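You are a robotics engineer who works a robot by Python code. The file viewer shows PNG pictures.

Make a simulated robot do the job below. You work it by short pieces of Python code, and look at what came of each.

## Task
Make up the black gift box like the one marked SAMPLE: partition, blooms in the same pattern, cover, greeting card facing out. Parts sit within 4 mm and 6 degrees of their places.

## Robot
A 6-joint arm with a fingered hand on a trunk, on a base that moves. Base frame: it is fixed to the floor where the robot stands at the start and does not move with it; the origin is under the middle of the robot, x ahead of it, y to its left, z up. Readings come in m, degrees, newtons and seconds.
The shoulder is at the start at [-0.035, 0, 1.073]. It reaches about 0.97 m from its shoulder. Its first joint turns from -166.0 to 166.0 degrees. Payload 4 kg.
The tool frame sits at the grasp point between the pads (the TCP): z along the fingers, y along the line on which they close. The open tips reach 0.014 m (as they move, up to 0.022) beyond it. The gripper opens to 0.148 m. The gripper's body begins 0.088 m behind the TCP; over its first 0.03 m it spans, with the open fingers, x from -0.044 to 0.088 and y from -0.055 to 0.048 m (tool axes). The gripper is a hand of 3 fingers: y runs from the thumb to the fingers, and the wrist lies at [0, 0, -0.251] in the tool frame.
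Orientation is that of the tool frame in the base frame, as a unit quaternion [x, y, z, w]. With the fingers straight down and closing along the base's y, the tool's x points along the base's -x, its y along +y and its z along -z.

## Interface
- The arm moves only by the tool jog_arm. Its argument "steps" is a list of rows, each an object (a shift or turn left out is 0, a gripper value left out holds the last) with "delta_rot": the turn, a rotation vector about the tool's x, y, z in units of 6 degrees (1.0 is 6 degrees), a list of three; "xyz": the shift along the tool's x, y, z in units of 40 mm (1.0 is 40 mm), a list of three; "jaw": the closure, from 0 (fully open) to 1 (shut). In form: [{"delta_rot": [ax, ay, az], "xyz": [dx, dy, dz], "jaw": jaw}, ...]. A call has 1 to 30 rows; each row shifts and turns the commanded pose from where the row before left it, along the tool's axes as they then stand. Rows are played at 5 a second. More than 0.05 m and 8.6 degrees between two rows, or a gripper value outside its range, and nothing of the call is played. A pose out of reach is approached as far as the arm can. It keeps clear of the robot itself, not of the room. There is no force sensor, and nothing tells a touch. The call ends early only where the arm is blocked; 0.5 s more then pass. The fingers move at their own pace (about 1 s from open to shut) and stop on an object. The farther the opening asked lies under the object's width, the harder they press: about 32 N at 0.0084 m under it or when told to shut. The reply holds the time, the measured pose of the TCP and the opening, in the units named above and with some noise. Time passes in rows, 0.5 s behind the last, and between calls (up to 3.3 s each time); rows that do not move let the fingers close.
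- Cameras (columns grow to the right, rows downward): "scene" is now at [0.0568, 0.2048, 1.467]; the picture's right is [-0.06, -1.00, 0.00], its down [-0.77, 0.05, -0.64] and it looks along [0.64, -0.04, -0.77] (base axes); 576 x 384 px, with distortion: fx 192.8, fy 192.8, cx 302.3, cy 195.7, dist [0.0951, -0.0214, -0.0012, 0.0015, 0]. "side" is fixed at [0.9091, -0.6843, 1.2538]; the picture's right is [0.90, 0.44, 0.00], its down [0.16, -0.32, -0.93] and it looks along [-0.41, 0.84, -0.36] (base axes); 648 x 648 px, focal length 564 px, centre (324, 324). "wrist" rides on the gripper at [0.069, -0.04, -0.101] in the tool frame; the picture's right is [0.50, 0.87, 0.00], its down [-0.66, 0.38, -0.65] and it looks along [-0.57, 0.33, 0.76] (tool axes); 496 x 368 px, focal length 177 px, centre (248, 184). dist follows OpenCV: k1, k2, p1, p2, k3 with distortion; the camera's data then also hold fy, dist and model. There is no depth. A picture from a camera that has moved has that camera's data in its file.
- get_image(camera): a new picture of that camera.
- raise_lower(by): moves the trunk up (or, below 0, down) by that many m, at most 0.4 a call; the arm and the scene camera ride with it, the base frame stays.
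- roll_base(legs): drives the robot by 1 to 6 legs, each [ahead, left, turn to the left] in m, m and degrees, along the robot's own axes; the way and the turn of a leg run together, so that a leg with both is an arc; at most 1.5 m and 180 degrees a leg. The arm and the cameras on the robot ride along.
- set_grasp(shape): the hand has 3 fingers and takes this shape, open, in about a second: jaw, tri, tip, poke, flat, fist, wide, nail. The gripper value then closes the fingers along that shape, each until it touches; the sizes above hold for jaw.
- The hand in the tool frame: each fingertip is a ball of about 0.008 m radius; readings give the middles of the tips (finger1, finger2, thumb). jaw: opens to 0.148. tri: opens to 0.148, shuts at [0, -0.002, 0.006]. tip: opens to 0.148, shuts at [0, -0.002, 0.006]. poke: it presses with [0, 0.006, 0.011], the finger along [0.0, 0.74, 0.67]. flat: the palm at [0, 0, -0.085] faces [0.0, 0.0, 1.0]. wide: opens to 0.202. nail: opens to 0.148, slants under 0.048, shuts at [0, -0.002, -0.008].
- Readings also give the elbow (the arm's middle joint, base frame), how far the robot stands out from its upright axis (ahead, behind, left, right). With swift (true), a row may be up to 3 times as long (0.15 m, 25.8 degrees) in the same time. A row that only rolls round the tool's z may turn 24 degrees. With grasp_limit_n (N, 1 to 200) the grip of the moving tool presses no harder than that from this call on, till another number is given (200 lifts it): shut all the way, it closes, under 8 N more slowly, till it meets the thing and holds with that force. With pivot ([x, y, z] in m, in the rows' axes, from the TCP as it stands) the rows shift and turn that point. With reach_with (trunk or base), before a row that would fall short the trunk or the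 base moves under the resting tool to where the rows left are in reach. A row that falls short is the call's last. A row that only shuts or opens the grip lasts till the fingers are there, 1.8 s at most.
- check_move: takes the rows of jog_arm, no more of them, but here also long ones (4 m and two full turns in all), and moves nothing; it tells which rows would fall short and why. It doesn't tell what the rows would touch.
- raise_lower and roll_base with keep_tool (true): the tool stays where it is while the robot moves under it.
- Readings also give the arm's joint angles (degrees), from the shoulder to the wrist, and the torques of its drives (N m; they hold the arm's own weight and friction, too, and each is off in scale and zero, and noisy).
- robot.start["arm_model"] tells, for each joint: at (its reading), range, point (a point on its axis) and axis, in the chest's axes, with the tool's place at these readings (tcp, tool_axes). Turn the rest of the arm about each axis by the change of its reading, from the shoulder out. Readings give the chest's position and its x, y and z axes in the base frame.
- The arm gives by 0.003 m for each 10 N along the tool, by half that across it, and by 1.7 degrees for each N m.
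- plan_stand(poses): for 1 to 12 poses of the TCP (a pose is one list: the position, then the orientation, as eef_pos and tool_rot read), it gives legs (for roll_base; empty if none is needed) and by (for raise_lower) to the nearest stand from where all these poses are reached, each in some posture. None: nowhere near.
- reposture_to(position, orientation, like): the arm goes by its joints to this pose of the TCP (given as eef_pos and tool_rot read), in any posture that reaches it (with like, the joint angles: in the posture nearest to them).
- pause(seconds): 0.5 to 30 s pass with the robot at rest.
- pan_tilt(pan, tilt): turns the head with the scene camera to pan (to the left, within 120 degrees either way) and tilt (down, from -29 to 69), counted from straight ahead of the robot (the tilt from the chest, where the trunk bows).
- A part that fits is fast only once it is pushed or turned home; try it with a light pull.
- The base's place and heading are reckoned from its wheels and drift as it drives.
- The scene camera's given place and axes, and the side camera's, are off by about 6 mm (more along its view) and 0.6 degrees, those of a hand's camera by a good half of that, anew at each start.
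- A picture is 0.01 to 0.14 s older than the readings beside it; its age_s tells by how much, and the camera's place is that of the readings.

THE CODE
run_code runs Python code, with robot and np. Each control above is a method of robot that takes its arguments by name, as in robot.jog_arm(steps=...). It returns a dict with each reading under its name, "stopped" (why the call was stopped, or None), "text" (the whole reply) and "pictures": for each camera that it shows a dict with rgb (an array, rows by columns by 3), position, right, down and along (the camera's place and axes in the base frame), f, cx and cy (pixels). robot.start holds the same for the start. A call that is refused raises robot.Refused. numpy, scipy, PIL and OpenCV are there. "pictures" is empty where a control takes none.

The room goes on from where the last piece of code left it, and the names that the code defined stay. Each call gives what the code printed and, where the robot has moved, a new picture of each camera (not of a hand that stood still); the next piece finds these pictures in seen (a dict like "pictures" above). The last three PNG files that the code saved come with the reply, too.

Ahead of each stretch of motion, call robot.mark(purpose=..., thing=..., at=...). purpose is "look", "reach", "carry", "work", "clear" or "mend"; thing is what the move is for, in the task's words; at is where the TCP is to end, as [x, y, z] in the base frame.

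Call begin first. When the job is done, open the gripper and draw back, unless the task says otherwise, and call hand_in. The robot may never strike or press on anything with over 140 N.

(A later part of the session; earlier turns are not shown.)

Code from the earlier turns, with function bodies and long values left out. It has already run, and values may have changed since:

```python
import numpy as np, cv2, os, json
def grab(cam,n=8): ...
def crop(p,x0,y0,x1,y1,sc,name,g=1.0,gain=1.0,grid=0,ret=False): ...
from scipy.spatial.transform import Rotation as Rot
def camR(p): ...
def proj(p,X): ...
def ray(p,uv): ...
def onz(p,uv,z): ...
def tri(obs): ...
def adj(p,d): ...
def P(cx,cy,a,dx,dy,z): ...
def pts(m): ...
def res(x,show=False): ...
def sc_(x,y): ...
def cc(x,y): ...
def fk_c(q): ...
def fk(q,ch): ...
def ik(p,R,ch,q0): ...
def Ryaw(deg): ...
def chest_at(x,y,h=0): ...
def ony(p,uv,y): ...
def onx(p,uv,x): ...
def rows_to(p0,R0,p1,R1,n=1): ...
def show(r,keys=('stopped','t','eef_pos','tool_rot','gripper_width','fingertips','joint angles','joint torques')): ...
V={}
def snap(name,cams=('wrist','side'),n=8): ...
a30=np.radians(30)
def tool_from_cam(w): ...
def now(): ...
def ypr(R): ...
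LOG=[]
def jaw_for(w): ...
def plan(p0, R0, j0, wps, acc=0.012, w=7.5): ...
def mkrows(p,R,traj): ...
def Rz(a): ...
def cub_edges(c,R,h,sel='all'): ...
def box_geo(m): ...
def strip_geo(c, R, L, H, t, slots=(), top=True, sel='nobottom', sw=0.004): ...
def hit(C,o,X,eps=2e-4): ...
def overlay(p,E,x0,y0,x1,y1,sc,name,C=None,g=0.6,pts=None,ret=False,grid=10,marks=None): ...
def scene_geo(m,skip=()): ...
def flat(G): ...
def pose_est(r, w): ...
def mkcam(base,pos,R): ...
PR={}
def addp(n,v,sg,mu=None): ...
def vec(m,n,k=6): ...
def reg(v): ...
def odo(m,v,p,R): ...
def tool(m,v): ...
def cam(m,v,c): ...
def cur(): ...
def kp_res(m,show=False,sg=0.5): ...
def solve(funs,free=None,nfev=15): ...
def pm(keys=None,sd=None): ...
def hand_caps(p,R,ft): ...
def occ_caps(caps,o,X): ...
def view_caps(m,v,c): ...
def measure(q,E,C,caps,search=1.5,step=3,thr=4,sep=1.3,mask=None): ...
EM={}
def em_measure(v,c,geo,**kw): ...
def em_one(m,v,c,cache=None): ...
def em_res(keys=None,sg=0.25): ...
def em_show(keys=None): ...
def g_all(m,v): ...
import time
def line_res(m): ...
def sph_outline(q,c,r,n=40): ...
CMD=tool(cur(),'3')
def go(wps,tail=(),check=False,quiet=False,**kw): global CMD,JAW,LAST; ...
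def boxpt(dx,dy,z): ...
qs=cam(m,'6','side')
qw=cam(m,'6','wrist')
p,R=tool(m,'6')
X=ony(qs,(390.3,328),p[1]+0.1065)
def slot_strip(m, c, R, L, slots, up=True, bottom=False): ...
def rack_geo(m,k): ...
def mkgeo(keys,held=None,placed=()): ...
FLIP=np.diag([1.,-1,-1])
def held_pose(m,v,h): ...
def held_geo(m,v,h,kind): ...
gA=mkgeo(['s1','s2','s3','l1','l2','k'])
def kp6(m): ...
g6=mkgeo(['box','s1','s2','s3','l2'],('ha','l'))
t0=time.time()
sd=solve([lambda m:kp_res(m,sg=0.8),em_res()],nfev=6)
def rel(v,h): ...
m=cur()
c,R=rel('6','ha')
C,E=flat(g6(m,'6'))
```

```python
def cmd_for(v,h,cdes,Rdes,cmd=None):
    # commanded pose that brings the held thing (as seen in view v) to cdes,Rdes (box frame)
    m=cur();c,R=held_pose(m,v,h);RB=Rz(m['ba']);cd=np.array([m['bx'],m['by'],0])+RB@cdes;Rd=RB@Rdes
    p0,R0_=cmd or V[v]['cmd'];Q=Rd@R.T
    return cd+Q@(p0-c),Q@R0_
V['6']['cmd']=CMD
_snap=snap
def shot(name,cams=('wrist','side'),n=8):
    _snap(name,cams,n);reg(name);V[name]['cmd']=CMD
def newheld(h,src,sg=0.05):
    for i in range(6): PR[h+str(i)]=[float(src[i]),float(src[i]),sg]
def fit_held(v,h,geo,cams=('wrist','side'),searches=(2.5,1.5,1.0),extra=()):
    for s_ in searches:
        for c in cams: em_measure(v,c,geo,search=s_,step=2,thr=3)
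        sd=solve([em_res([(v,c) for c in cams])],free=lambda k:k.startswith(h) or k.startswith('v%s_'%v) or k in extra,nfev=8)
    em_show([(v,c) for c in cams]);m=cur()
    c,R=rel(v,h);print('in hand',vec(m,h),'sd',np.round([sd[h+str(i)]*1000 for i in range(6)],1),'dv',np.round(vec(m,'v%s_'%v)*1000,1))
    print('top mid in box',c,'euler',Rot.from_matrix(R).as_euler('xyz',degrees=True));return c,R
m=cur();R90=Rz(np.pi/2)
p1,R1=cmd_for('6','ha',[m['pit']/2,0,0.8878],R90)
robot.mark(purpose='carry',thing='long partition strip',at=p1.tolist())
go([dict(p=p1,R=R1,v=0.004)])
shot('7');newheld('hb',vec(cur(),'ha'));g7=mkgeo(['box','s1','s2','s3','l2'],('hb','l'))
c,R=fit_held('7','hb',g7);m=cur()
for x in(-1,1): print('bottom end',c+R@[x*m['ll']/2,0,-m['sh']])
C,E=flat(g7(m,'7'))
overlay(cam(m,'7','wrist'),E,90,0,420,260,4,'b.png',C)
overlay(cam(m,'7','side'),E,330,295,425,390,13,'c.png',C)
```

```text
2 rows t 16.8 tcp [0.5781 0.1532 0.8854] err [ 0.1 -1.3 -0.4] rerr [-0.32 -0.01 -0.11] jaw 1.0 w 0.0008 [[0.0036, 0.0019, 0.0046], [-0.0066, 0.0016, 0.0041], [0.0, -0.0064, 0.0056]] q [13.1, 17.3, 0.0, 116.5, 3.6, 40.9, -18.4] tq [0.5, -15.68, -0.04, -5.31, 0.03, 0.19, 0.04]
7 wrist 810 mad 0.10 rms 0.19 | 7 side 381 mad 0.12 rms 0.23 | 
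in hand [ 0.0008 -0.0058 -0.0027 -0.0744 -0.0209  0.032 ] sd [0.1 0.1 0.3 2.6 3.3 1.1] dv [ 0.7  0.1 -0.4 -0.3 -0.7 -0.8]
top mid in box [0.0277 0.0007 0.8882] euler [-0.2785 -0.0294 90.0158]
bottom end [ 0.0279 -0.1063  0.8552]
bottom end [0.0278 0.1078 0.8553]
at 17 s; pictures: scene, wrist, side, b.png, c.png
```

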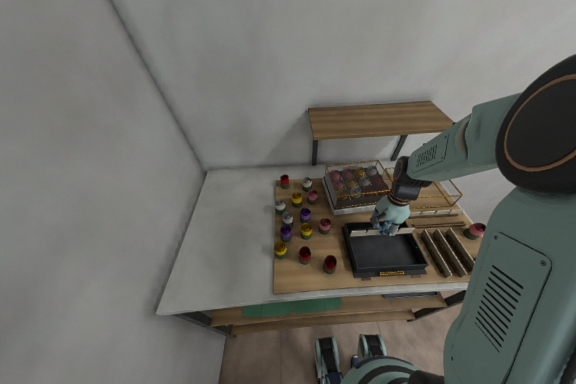

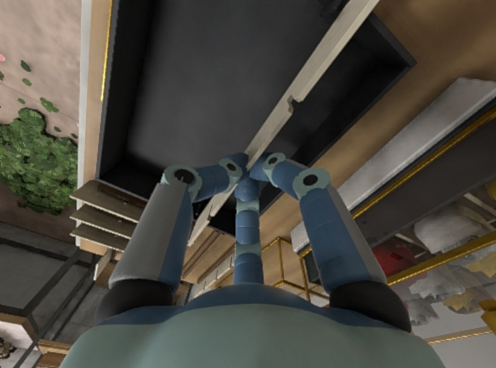

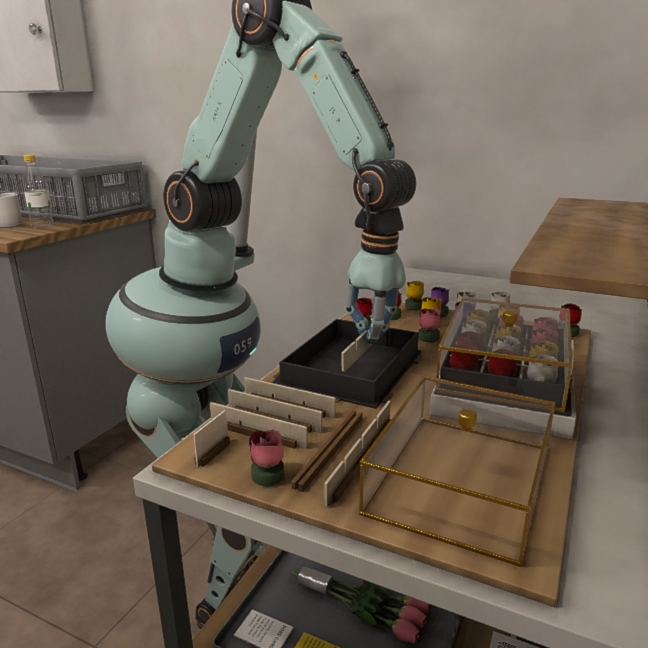

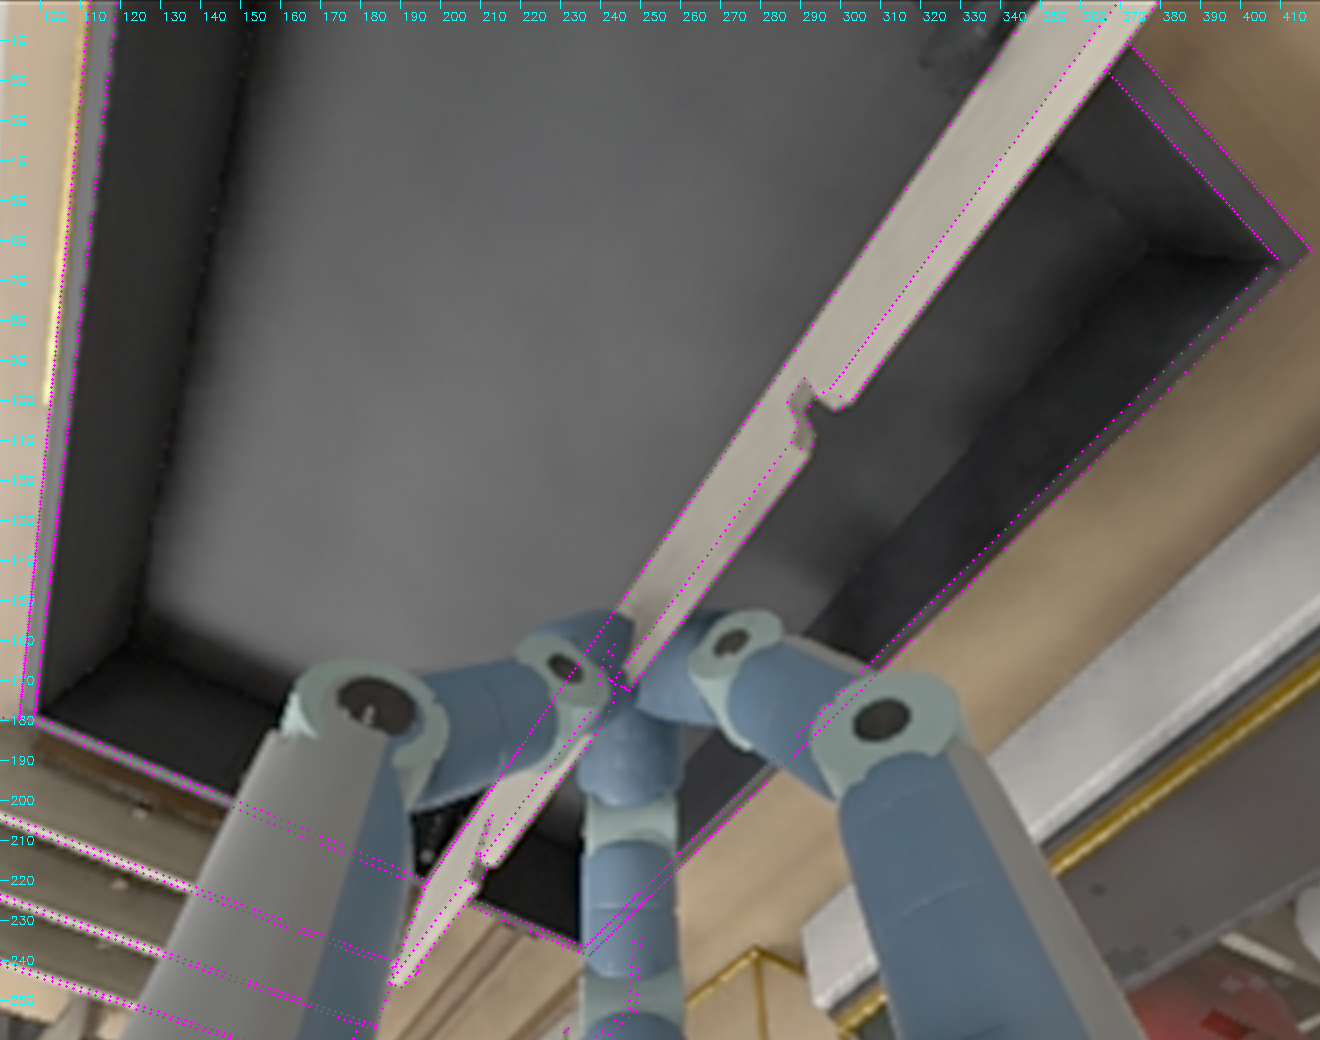

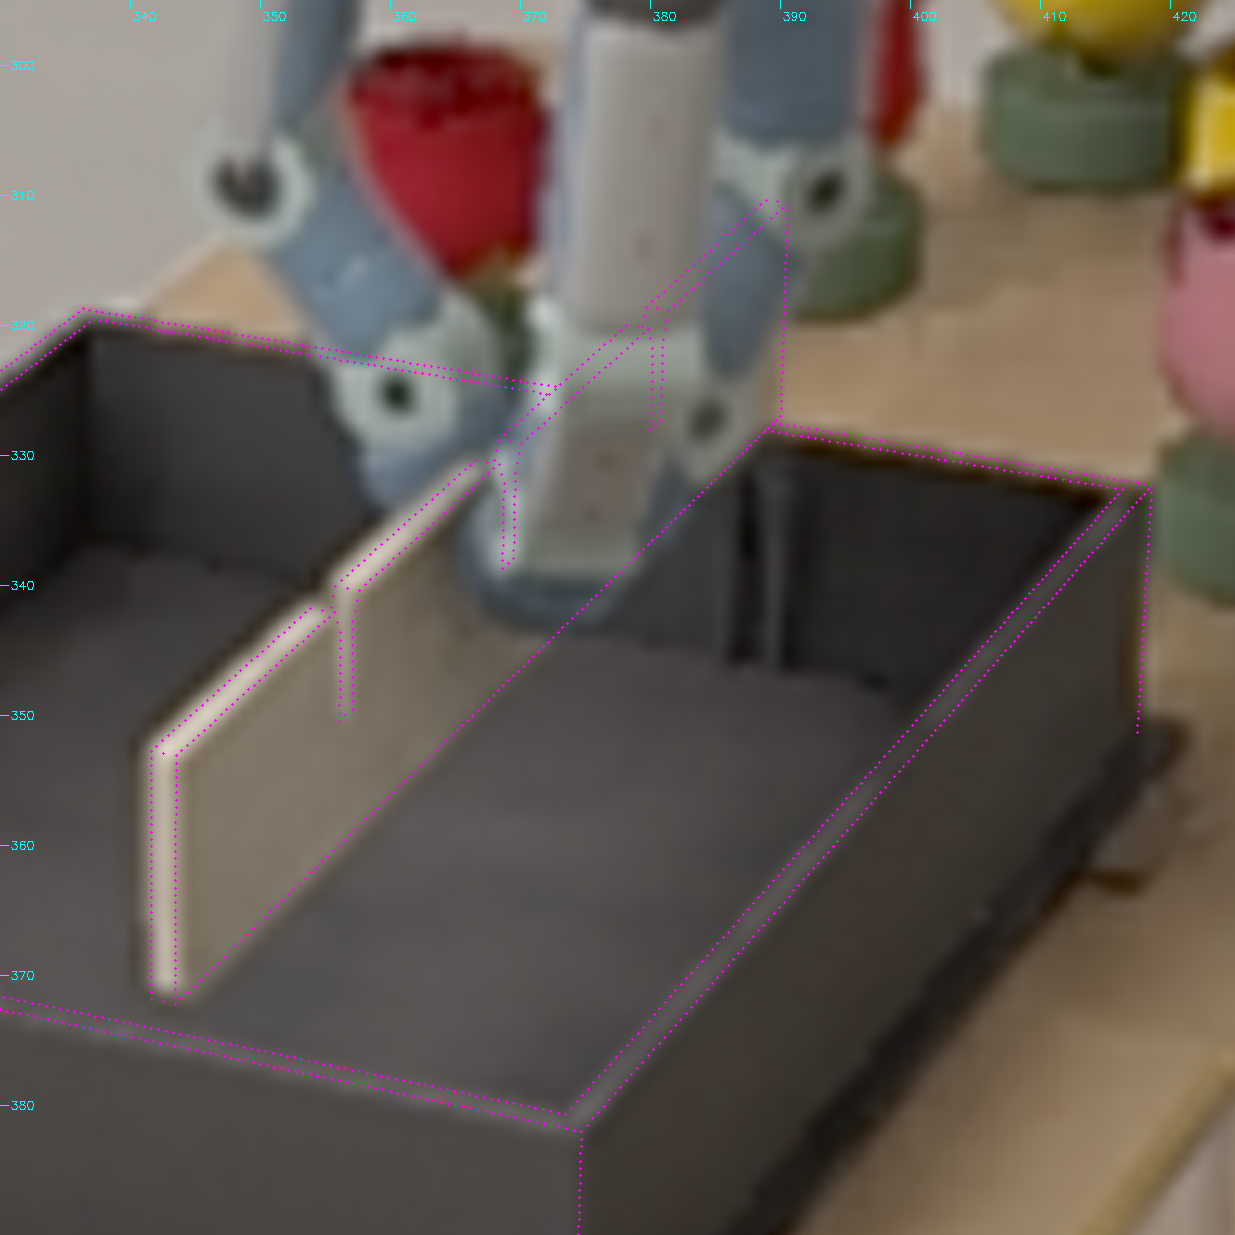

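```python
m=cur();qs=cam(m,'0','side')
print('floor',[ony(qs,uv,m['by']+m['bl']/2-m['bt']) for uv in[(347,338.2),(375,343.4),(397,347.3)]])
p1,R1=cmd_for('7','hb',[m['pit']/2,0,0.8878],R90);p2=p1+[0,0,-0.017]
robot.mark(purpose='carry',thing='long partition strip',at=p2.tolist())
go([dict(p=p1+[0,0,-0.001],R=R1,v=0.002,b=0.001),dict(p=p2,v=0.004)])
shot('8');newheld('hc',vec(cur(),'hb'));g8=mkgeo(['box','s1','s2','s3','l2'],('hc','l'))
c,R=fit_held('8','hc',g8);m=cur()
C,E=flat(g8(m,'8'))
overlay(cam(m,'8','wrist'),E,90,0,460,260,3.5,'b.png',C)
crop(V['8']['side'],330,305,425,390,13,'c.png',g=0.55)
```

```text
floor [array([0.4852, 0.2613, 0.8162]), array([0.5447, 0.2613, 0.816 ]), array([0.5896, 0.2613, 0.8162])]
6 rows t 18.3 tcp [0.5778 0.1532 0.8685] err [ 0.1 -0.6  0. ] rerr [-0.19  0.24 -0.09] jaw 1.0 w 0.0008 [[0.0036, 0.0019, 0.0046], [-0.0066, 0.0016, 0.0041], [0.0, -0.0064, 0.0056]] q [13.1, 19.6, 0.0, 116.6, 3.7, 39.2, -18.5] tq [0.65, -15.55, 0.04, -4.85, 0.08, -0.04, -0.06]
8 wrist 869 mad 0.13 rms 0.26 | 8 side 366 mad 0.13 rms 0.22 | 
in hand [ 0.0007 -0.0057 -0.0025 -0.0736 -0.0279  0.0336] sd [0.1 0.1 0.3 2.7 3.3 1.1] dv [ 0.6 -0.9 -0.4  0.2 -0.2 -0.1]
top mid in box [ 0.0274 -0.0003  0.871 ] euler [ 0.314   0.2515 89.9751]
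at 18 s; pictures: scene, wrist, side, b.png, c.png
```

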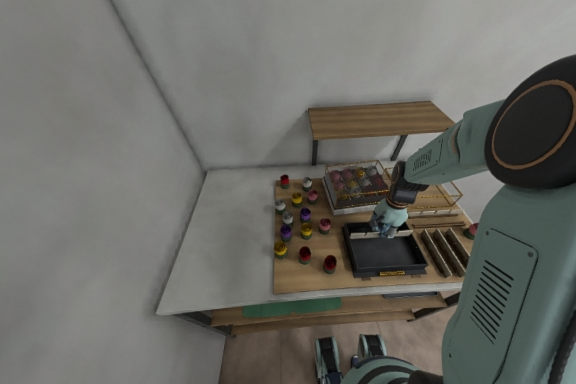

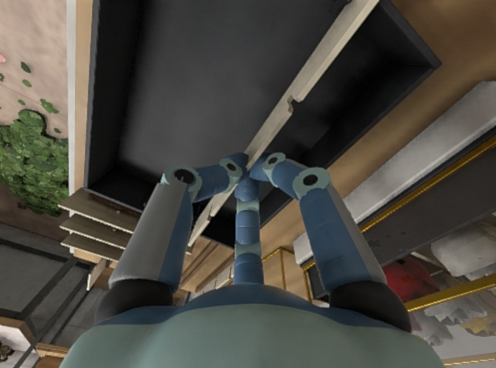

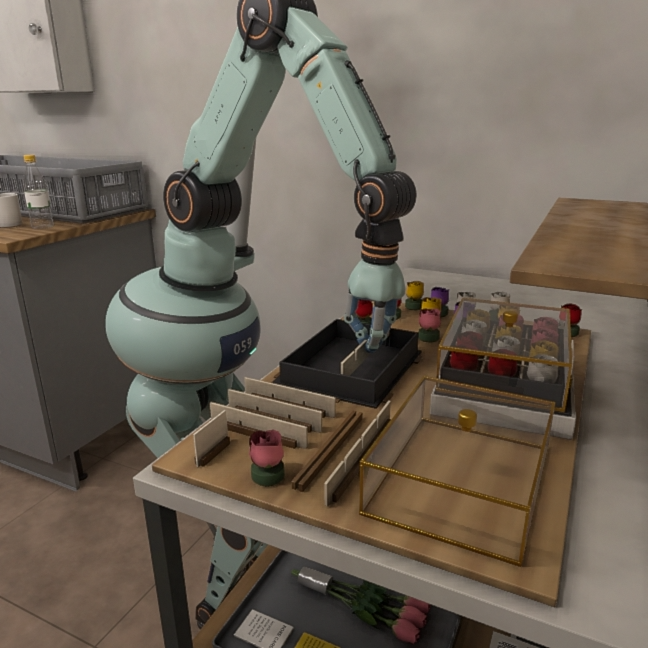

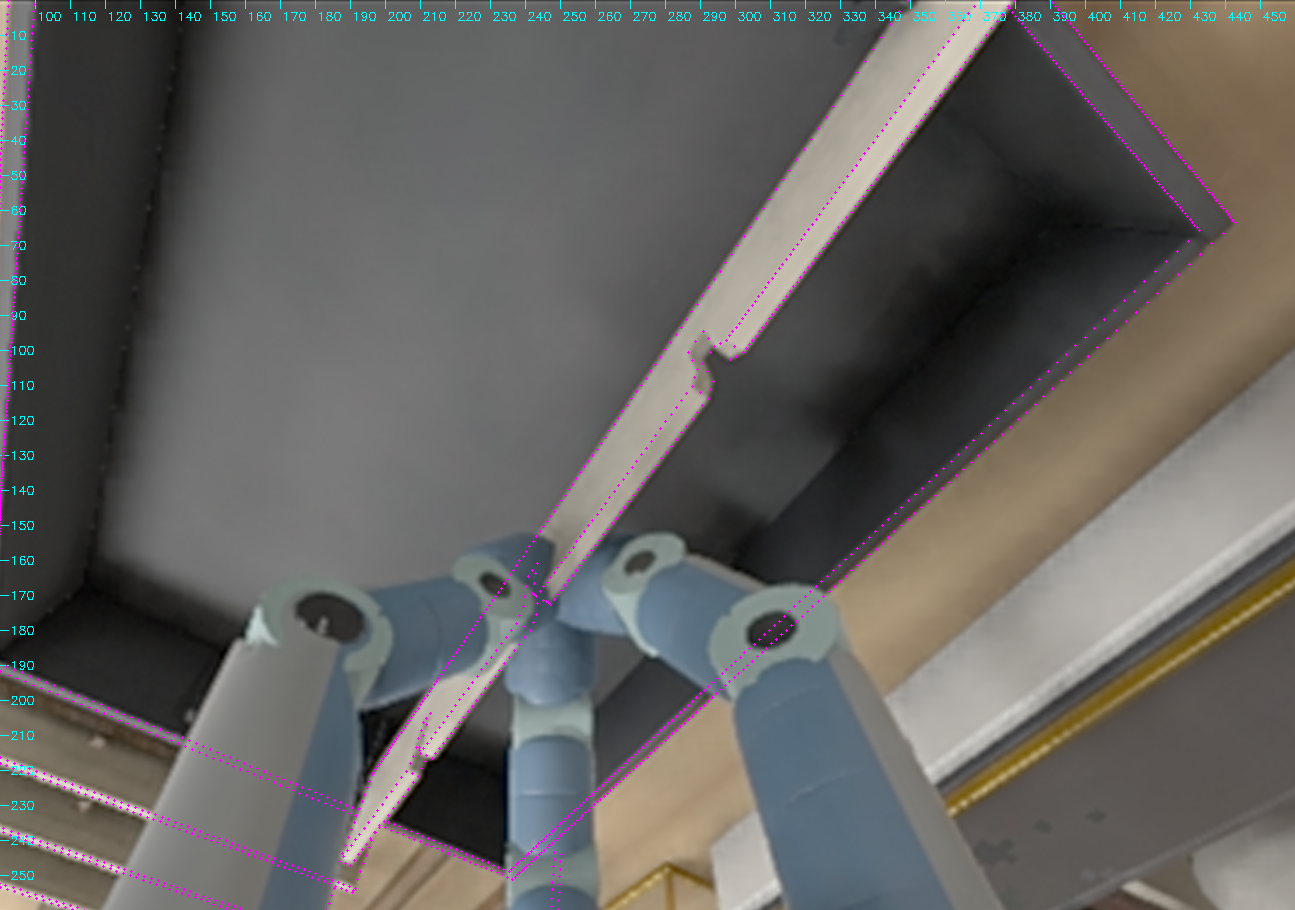

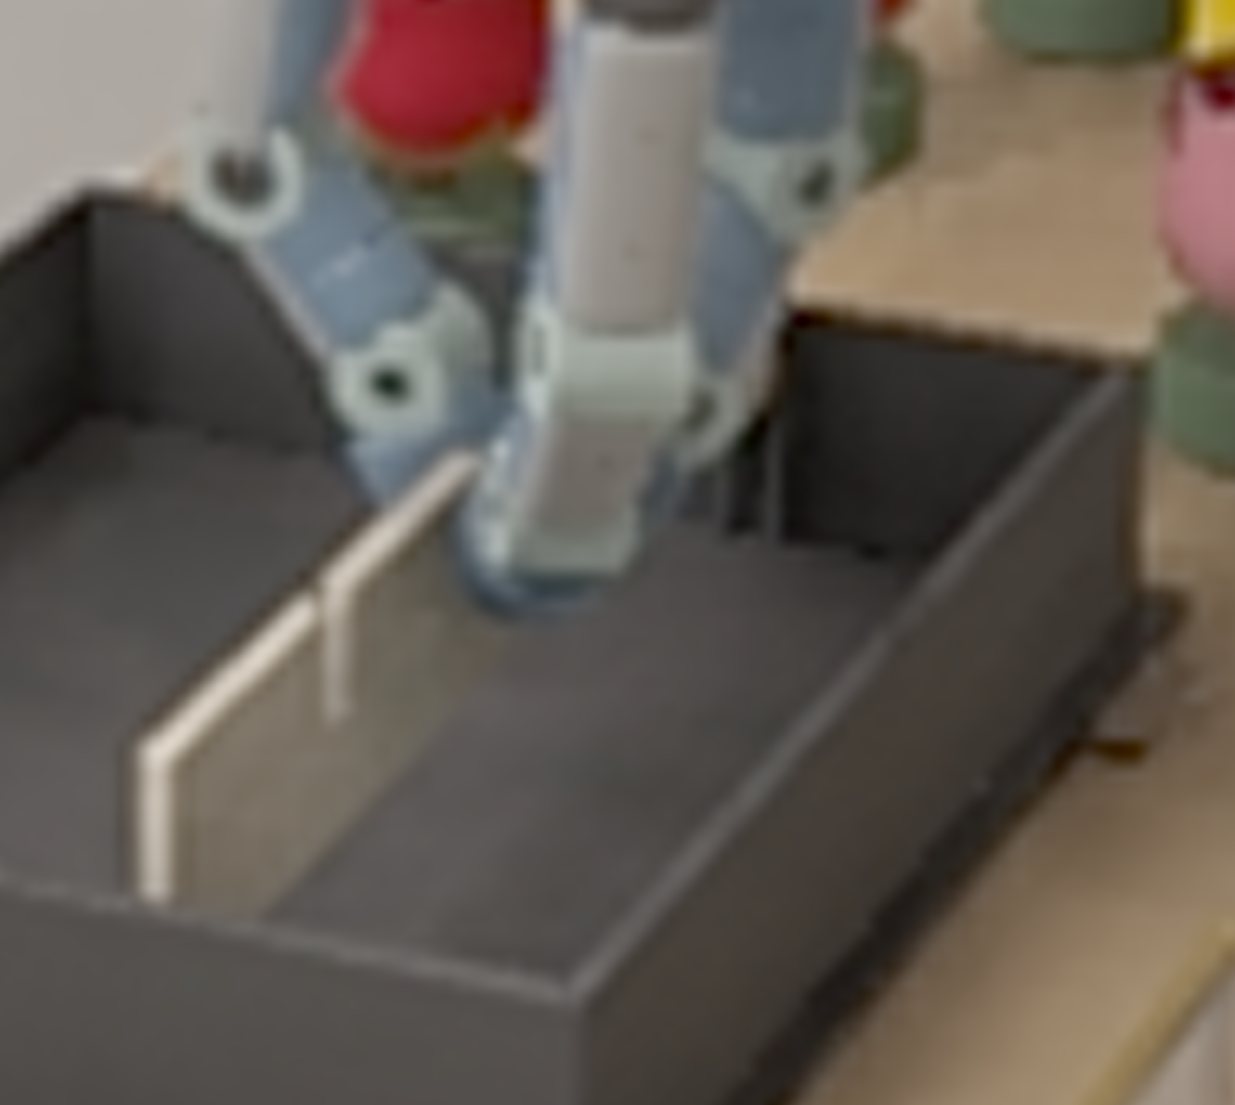

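```python
PR['bf'][:2]=[0.0052,0.0052]
p2=CMD[0]+[0,0,0.8488-0.871-0.0005]
robot.mark(purpose='carry',thing='long partition strip',at=p2.tolist())
go([dict(p=p2+[0,0,0.004],v=0.007,b=0.001),dict(p=p2,v=0.003)])
shot('9');newheld('hd',vec(cur(),'hc'));g9=mkgeo(['box','s1','s2','s3','l2'],('hd','l'))
c,R=fit_held('9','hd',g9);m=cur()
C,E=flat(g9(m,'9'))
overlay(cam(m,'9','wrist'),E,60,0,496,280,3,'b.png',C)
overlay(cam(m,'9','side'),E,330,305,425,390,13,'c.png',C)
```

```text
5 rows t 19.5 tcp [0.578  0.1529 0.8454] err [ 0.3 -0.8 -0.3] rerr [-0.21  0.22 -0.01] jaw 1.0 w 0.0008 [[0.0036, 0.0019, 0.0046], [-0.0066, 0.0016, 0.0041], [0.0, -0.0064, 0.0056]] q [12.9, 22.4, 0.0, 116.9, 3.9, 36.0, -18.7] tq [0.78, -15.74, 0.17, -4.11, -0.14, 0.01, -0.02]
9 wrist 902 mad 0.16 rms 0.31 | 9 side 343 mad 0.14 rms 0.22 | 
in hand [ 0.001  -0.006  -0.003  -0.0781 -0.0292  0.0318] sd [0.1 0.1 0.3 2.8 4.2 1.4] dv [ 0.7 -0.4  0.   0.5 -0.2 -0.4]
top mid in box [0.0275 0.0001 0.8489] euler [ 0.0376  0.3148 90.1414]
at 19 s; pictures: scene, wrist, side, b.png, c.png
```

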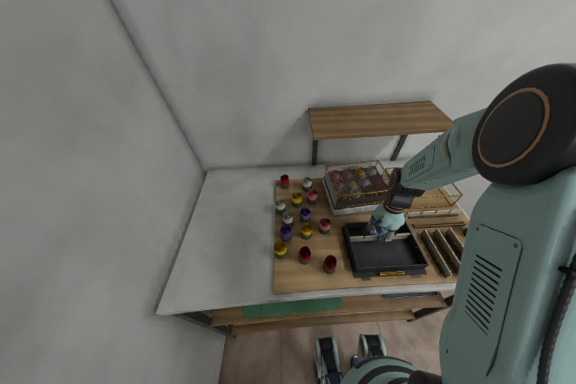

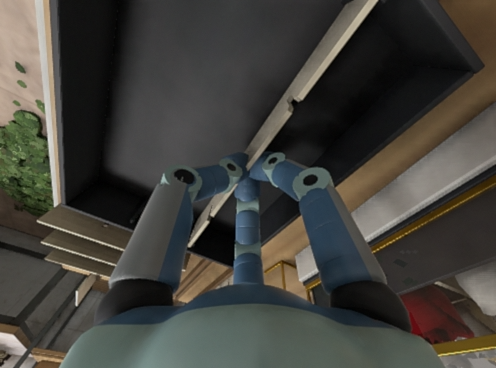

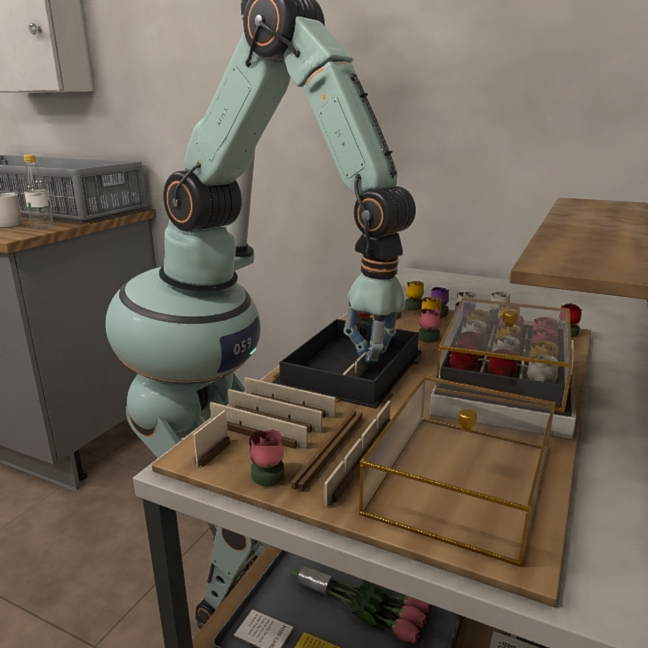

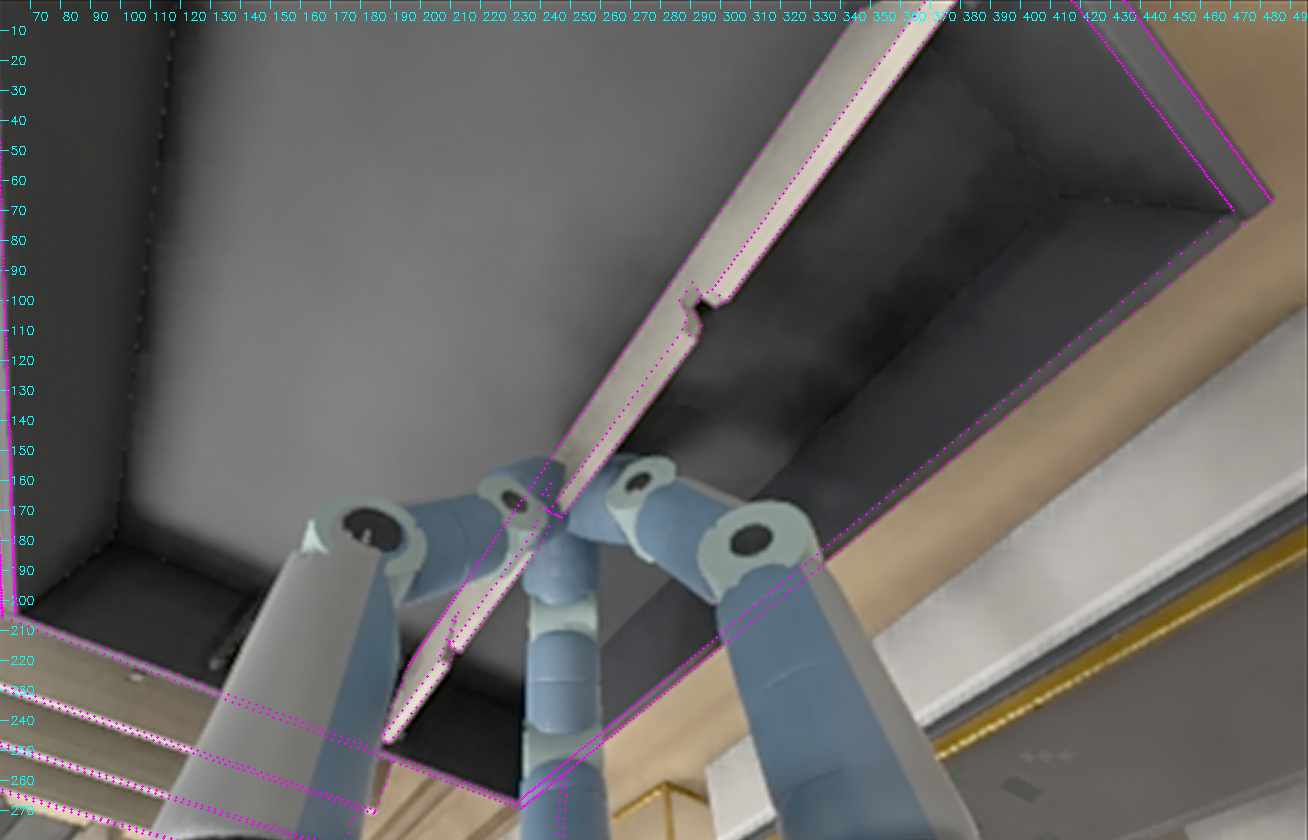

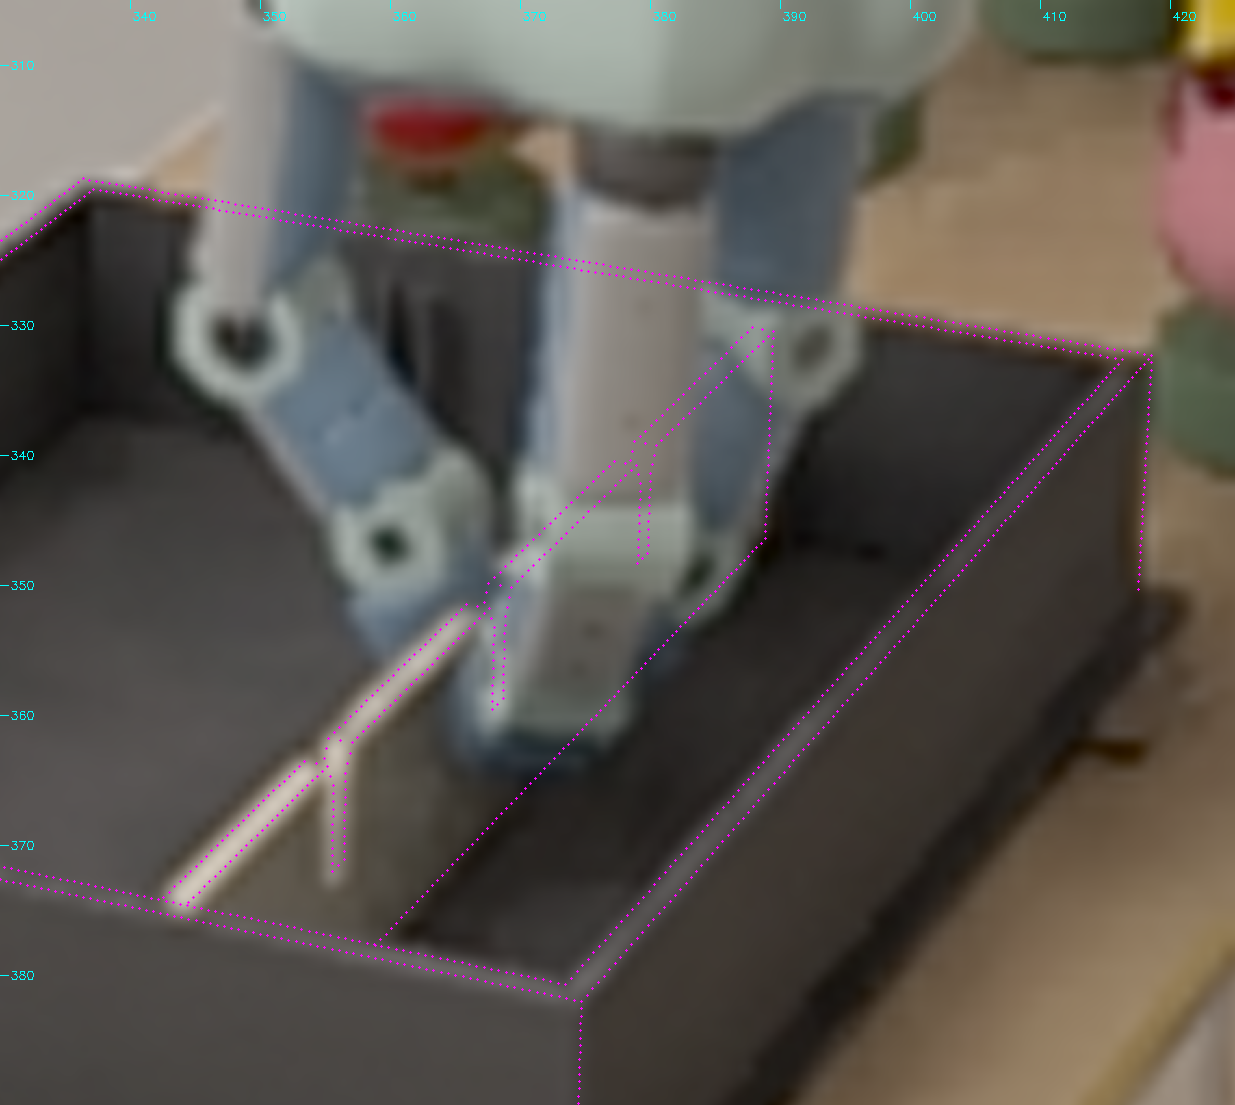

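```python
m=cur()
for v,obs in{'4':{'thumb mid':(292.6,402),'thumb dist':(305.8,422.8),'f1 mid':(371.3,398.8),'f1 dist':(364.2,421.8)},'3':{'thumb mid':(295.5,364.6),'thumb dist':(311.7,385),'f1 mid':(367.4,364),'f1 dist':(356,386.8)},'5':{'thumb mid':(300.5,405),'thumb dist':(315.3,425.8),'f1 mid':(364.3,403.3),'f1 dist':(354.6,426.7)}}.items():
    p,R=tool(m,v);q=cam(m,v,'side');o=R.T@(q['position']-p)
    for n,uv in obs.items():
        d=R.T@ray(q,uv);u=np.array([0,-1.,0]) if n[0]=='t' else np.array([np.cos(a30),0.5,0]);nn=np.cross(u,[0,0,1.]);nn*=np.sign(nn@o)
        X=o+d*(0.009-o@nn)/(d@nn);print(v,n,'r %.4f z %.4f'%(X@u,X[2]),V[v]['r']['fingertips'][2 if n[0]=='t' else 0])
p,R=tool(m,'0');q=cam(m,'0','side');o=R.T@(q['position']-p)
for n,uv in {'f2 mid':(318.4,167),'f2 dist':(326,187.8)}.items():
    d=R.T@ray(q,uv);u=np.array([-np.cos(a30),0.5,0]);nn=np.cross(u,[0,0,1.]);nn*=np.sign(nn@o);X=o+d*(0.009-o@nn)/(d@nn);print(n,X@u,X[2])
```

```text
4 thumb mid r 0.0562 z -0.0391 [-0.0002, -0.0277, 0.0059]
4 thumb dist r 0.0367 z -0.0122 [-0.0002, -0.0277, 0.0059]
4 f1 mid r 0.0560 z -0.0395 [0.0249, 0.0143, 0.0063]
4 f1 dist r 0.0448 z -0.0077 [0.0249, 0.0143, 0.0063]
3 thumb mid r 0.0517 z -0.0388 [0.0, -0.0191, 0.0025]
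3 thumb dist r 0.0281 z -0.0141 [0.0, -0.0191, 0.0025]
3 f1 mid r 0.0474 z -0.0372 [0.0124, 0.0074, 0.003]
3 f1 dist r 0.0291 z -0.0088 [0.0124, 0.0074, 0.003]
5 thumb mid r 0.0445 z -0.0377 [-0.0001, -0.0135, 0.0063]
5 thumb dist r 0.0227 z -0.0116 [-0.0001, -0.0135, 0.0063]
5 f1 mid r 0.0438 z -0.0369 [0.0088, 0.0071, 0.0068]
5 f1 dist r 0.0282 z -0.0061 [0.0088, 0.0071, 0.0068]
f2 mid 0.06596013394694783 -0.04515934589795169
f2 dist 0.07754177443863022 -0.013486078468127688
at 19 s; pictures: none, as the robot has not moved
```

```python
m=cur();qs=cam(m,'0','side');q1=cam(m,'1','wrist');q0=cam(m,'0','wrist')
SM={'NRtop':tri([(qs,(440,347.3)),(q1,(28,39.3)),(q0,(176.5,202))]),
'NLtop':tri([(qs,(462.7,299)),(q1,(203,116)),(q0,(262.5,226.5))]),
'FRtop':tri([(qs,(571,365.3)),(q1,(59,149.3)),(q0,(166,239))]),
'FLtop':tri([(qs,(569.3,309.5)),(q1,(182.7,186.7)),(q0,(237.5,254.8))]),
'plinthNL':tri([(q1,(215.5,93.7)),(q0,(262,197.3))]),
'card':tri([(qs,(572.5,340)),(q1,(141,171))])}
for k,v in SM.items(): print(k,v)
```

```text
NRtop (array([0.7221, 0.0586, 0.9212]), [array([-0.3, -0.1]), array([0.2, 0.2]), array([-0.5, -0.1])])
NLtop (array([0.7006, 0.2892, 0.9212]), [array([ 0.5, -0.2]), array([ 0.6, -0.7]), array([-0.9,  0.3])])
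FRtop (array([0.8965, 0.0761, 0.9209]), [array([ 0.1, -0.2]), array([ 0.1, -0.1]), array([-0.2, -0.3])])
FLtop (array([0.8754, 0.3059, 0.9209]), [array([-0.7,  0.7]), array([0.1, 1. ]), array([-0.4,  0.6])])
plinthNL (array([0.6922, 0.2905, 0.8138]), [array([ 0.2, -0.1]), array([-0.4,  0.2])])
card (array([0.8906, 0.213 , 0.9042]), [array([-0.1,  0.1]), array([-0. ,  0.1])])
at 19 s; pictures: none, as the robot has not moved
```

```python
def lean(R,ax,deg): return Rot.from_rotvec(np.radians(deg)*np.array(ax,float)/np.linalg.norm(ax)).as_matrix()@R
def recmd(k=3):
    # fold the steady offset between aim and measured pose into the believed aim
    global CMD
    dp=np.mean([l[1]-l[3][0] for l in LOG[-k:]],0);dr=np.mean([Rot.from_matrix(l[2]@l[3][1].T).as_rotvec() for l in LOG[-k:]],0)
    CMD=(CMD[0]+dp,Rot.from_rotvec(dr).as_matrix()@CMD[1]);print('offset',dp*1000,np.degrees(dr))
recmd(3)
m=cur()
robot.mark(purpose='clear',thing='long partition strip',at=CMD[0].tolist())
go([],tail=[0.80])
Rg=lean(Ryaw(-90+0.39),[0,1,0],-5)
tipc=np.array([m['l2x'],m['l2y'],m['zb']+m['sh']-0.011])
pg=tipc-Rg@[0,-0.0028,0.0063]
robot.mark(purpose='reach',thing='second long partition strip',at=pg.tolist())
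go([dict(p=CMD[0]+[0,0,0.052],v=0.02,b=0.025),dict(p=pg+[-0.012,0.0,0.06],R=Rg,b=0.03),dict(p=pg+[-0.0005,0,0.028],v=0.018,b=0.008),dict(p=pg,v=0.012)])
shot('10',('wrist','side','scene'));m=cur();C,E=flat(mkgeo(['s1','s2','s3','l2'])(m,'10'))
overlay(cam(m,'10','wrist'),E,130,0,450,280,4,'a.png',C)
crop(V['10']['side'],280,310,430,500,7,'b.png',g=0.7,grid=10)
crop(V['10']['scene'],335,200,475,285,9,'c.png',g=0.6,grid=10)
```

```text
offset [ 0.1963 -0.9076 -0.2166] [-0.24    0.1465 -0.0728]
1 rows t 20.9 tcp [0.5778 0.1526 0.8457] err [-0.  -0.2  0.2] rerr [0.02 0.04 0.03] jaw 0.8 w 0.0299 [[0.0188, 0.0113, 0.0055], [-0.0179, 0.0109, 0.0053], [0.0, -0.0241, 0.0054]] q [13.0, 22.3, 0.0, 116.9, 3.9, 36.0, -18.7] tq [0.82, -16.15, 0.2, -4.17, 0.04, 0.09, -0.04]
16 rows t 24.3 tcp [ 0.6711 -0.0952  0.8386] err [ 2.1  0.6 -0.6] rerr [-0.05 -0.13  0.16] jaw 0.8 w 0.0291 [[0.0188, 0.0113, 0.0055], [-0.0179, 0.0109, 0.0053], [-0.0002, -0.023, 0.0059]] q [35.6, 40.9, 0.0, 83.0, 12.2, 44.6, -44.3] tq [3.06, -21.46, 0.32, -6.77, 0.16, -0.23, -0.04]
at 24 s; pictures: scene, wrist, side, a.png, b.png, c.png
```

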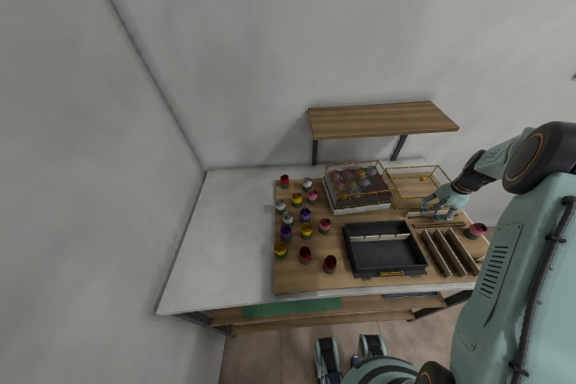

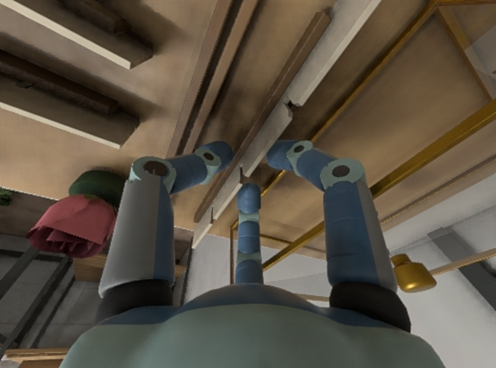

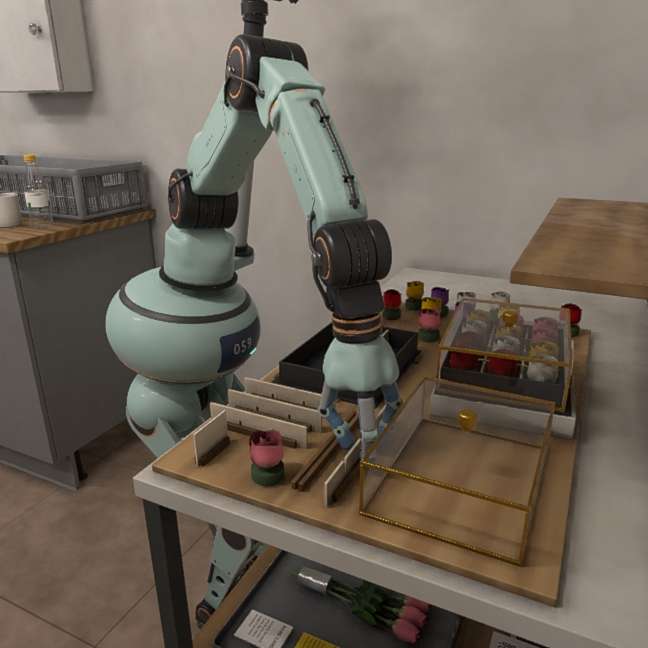

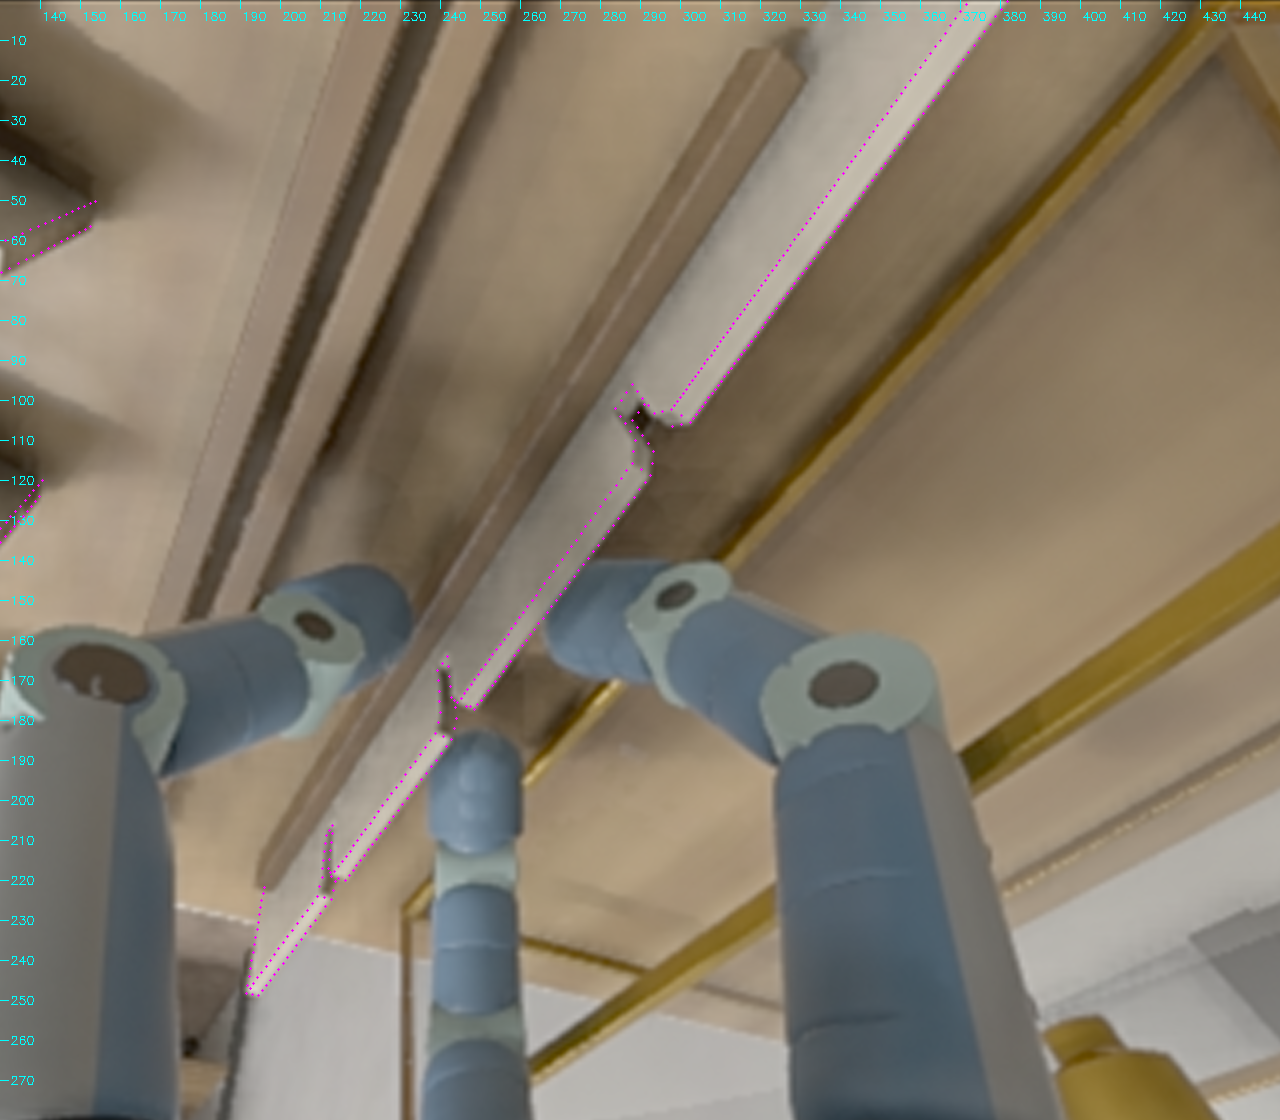

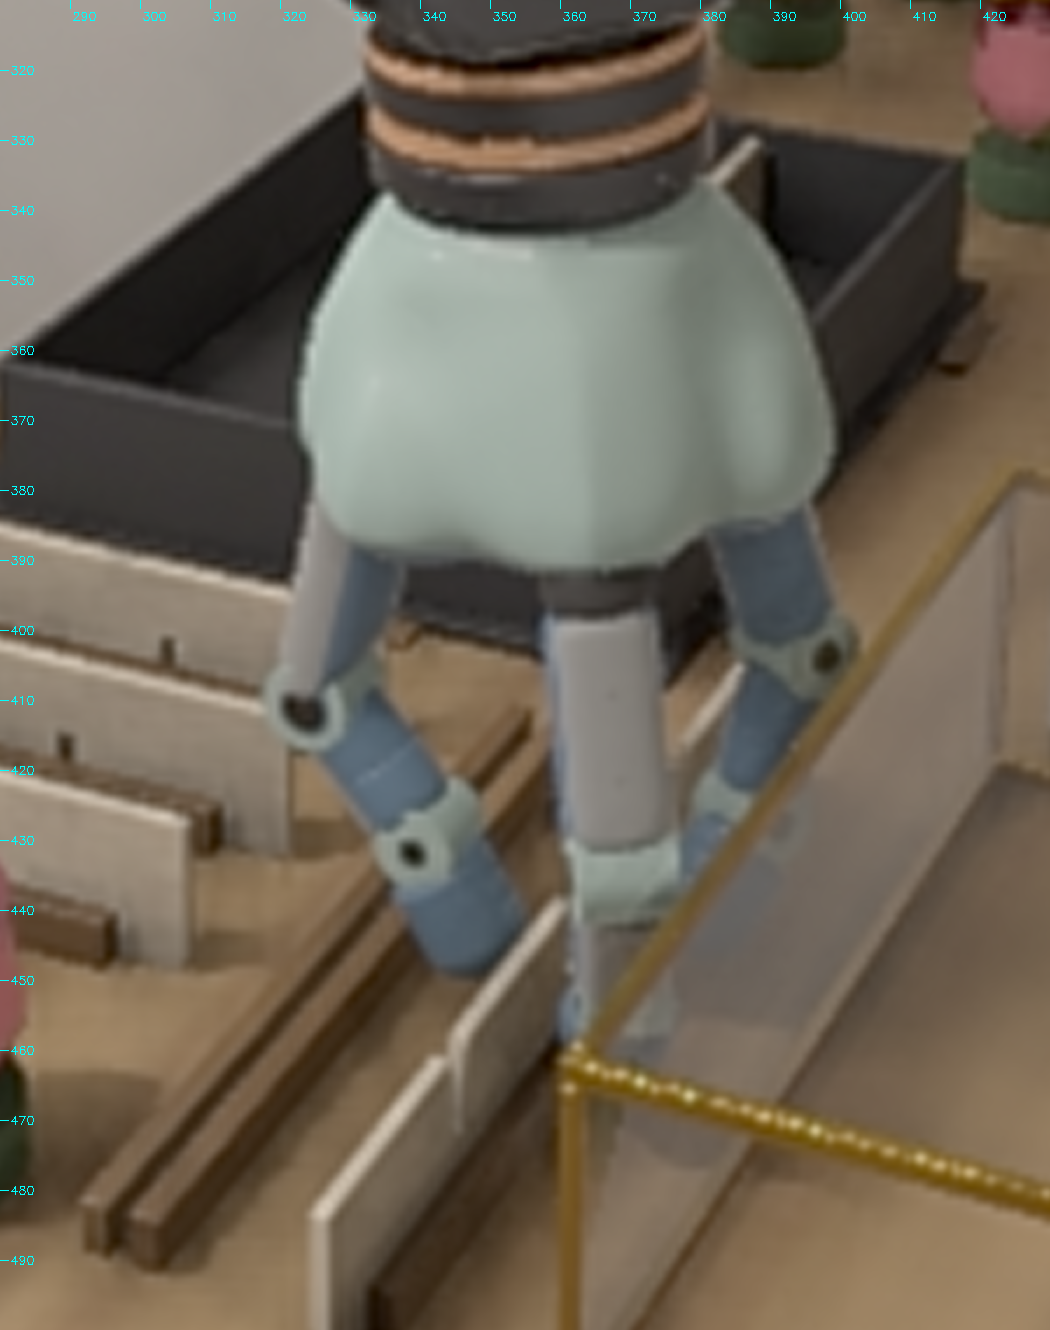

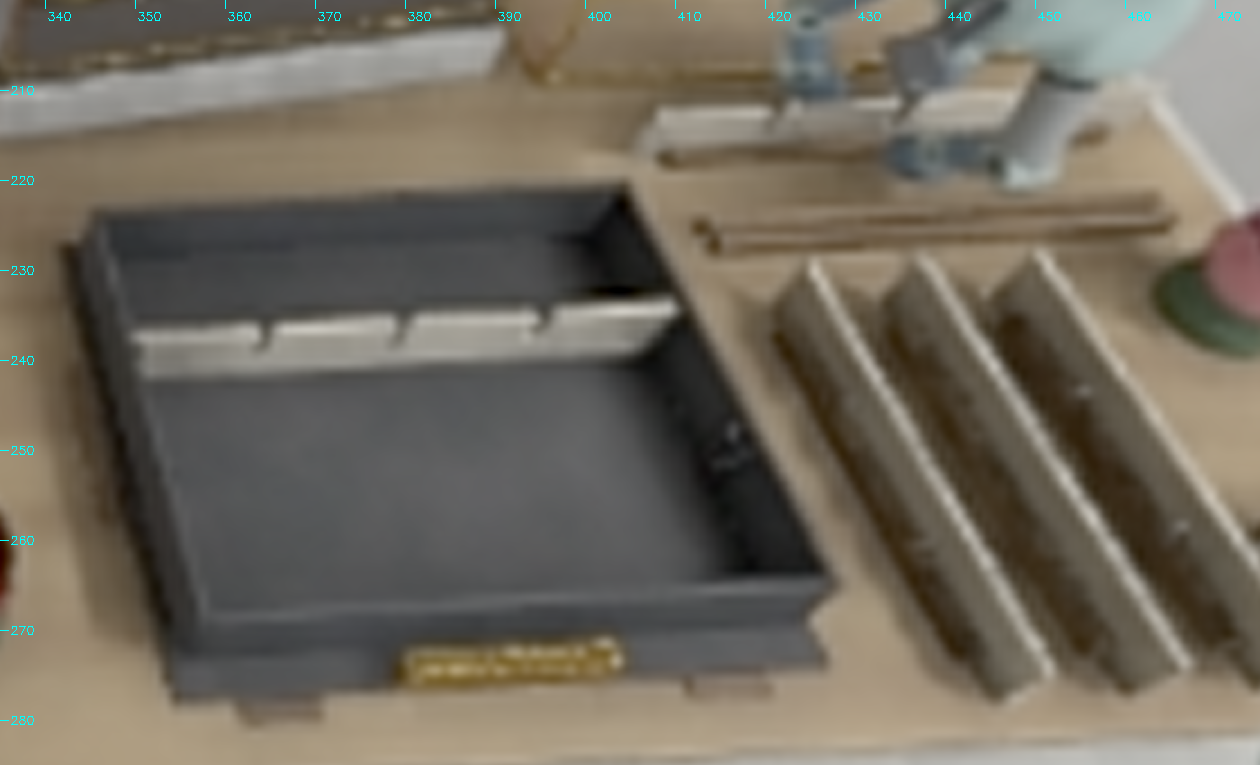

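```python
robot.mark(purpose='reach',thing='second long partition strip',at=(CMD[0]+[-0.0017,0,0]).tolist())
go([dict(p=CMD[0]+[-0.0017,0,0],jaw=0.84,v=0.005)],tail=[1.0],grasp_limit_n=8)
shot('11');m=cur()
overlay(cam(m,'11','wrist'),E,130,0,450,280,4,'a.png',C)
```

```text
2 rows t 26.0 tcp [ 0.6688 -0.0954  0.8389] err [ 1.4  0.5 -0.3] rerr [-0.15 -0.11  0.14] jaw 1.0 w 0.0027 [[0.0065, 0.0046, 0.0066], [-0.0077, 0.0058, 0.0049], [-0.0001, -0.011, 0.0065]] q [35.7, 40.7, 0.0, 83.3, 12.2, 44.5, -44.5] tq [2.1, -21.57, -0.12, -6.28, 0.24, -0.52, 0.1]
at 26 s; pictures: scene, wrist, side, a.png
```

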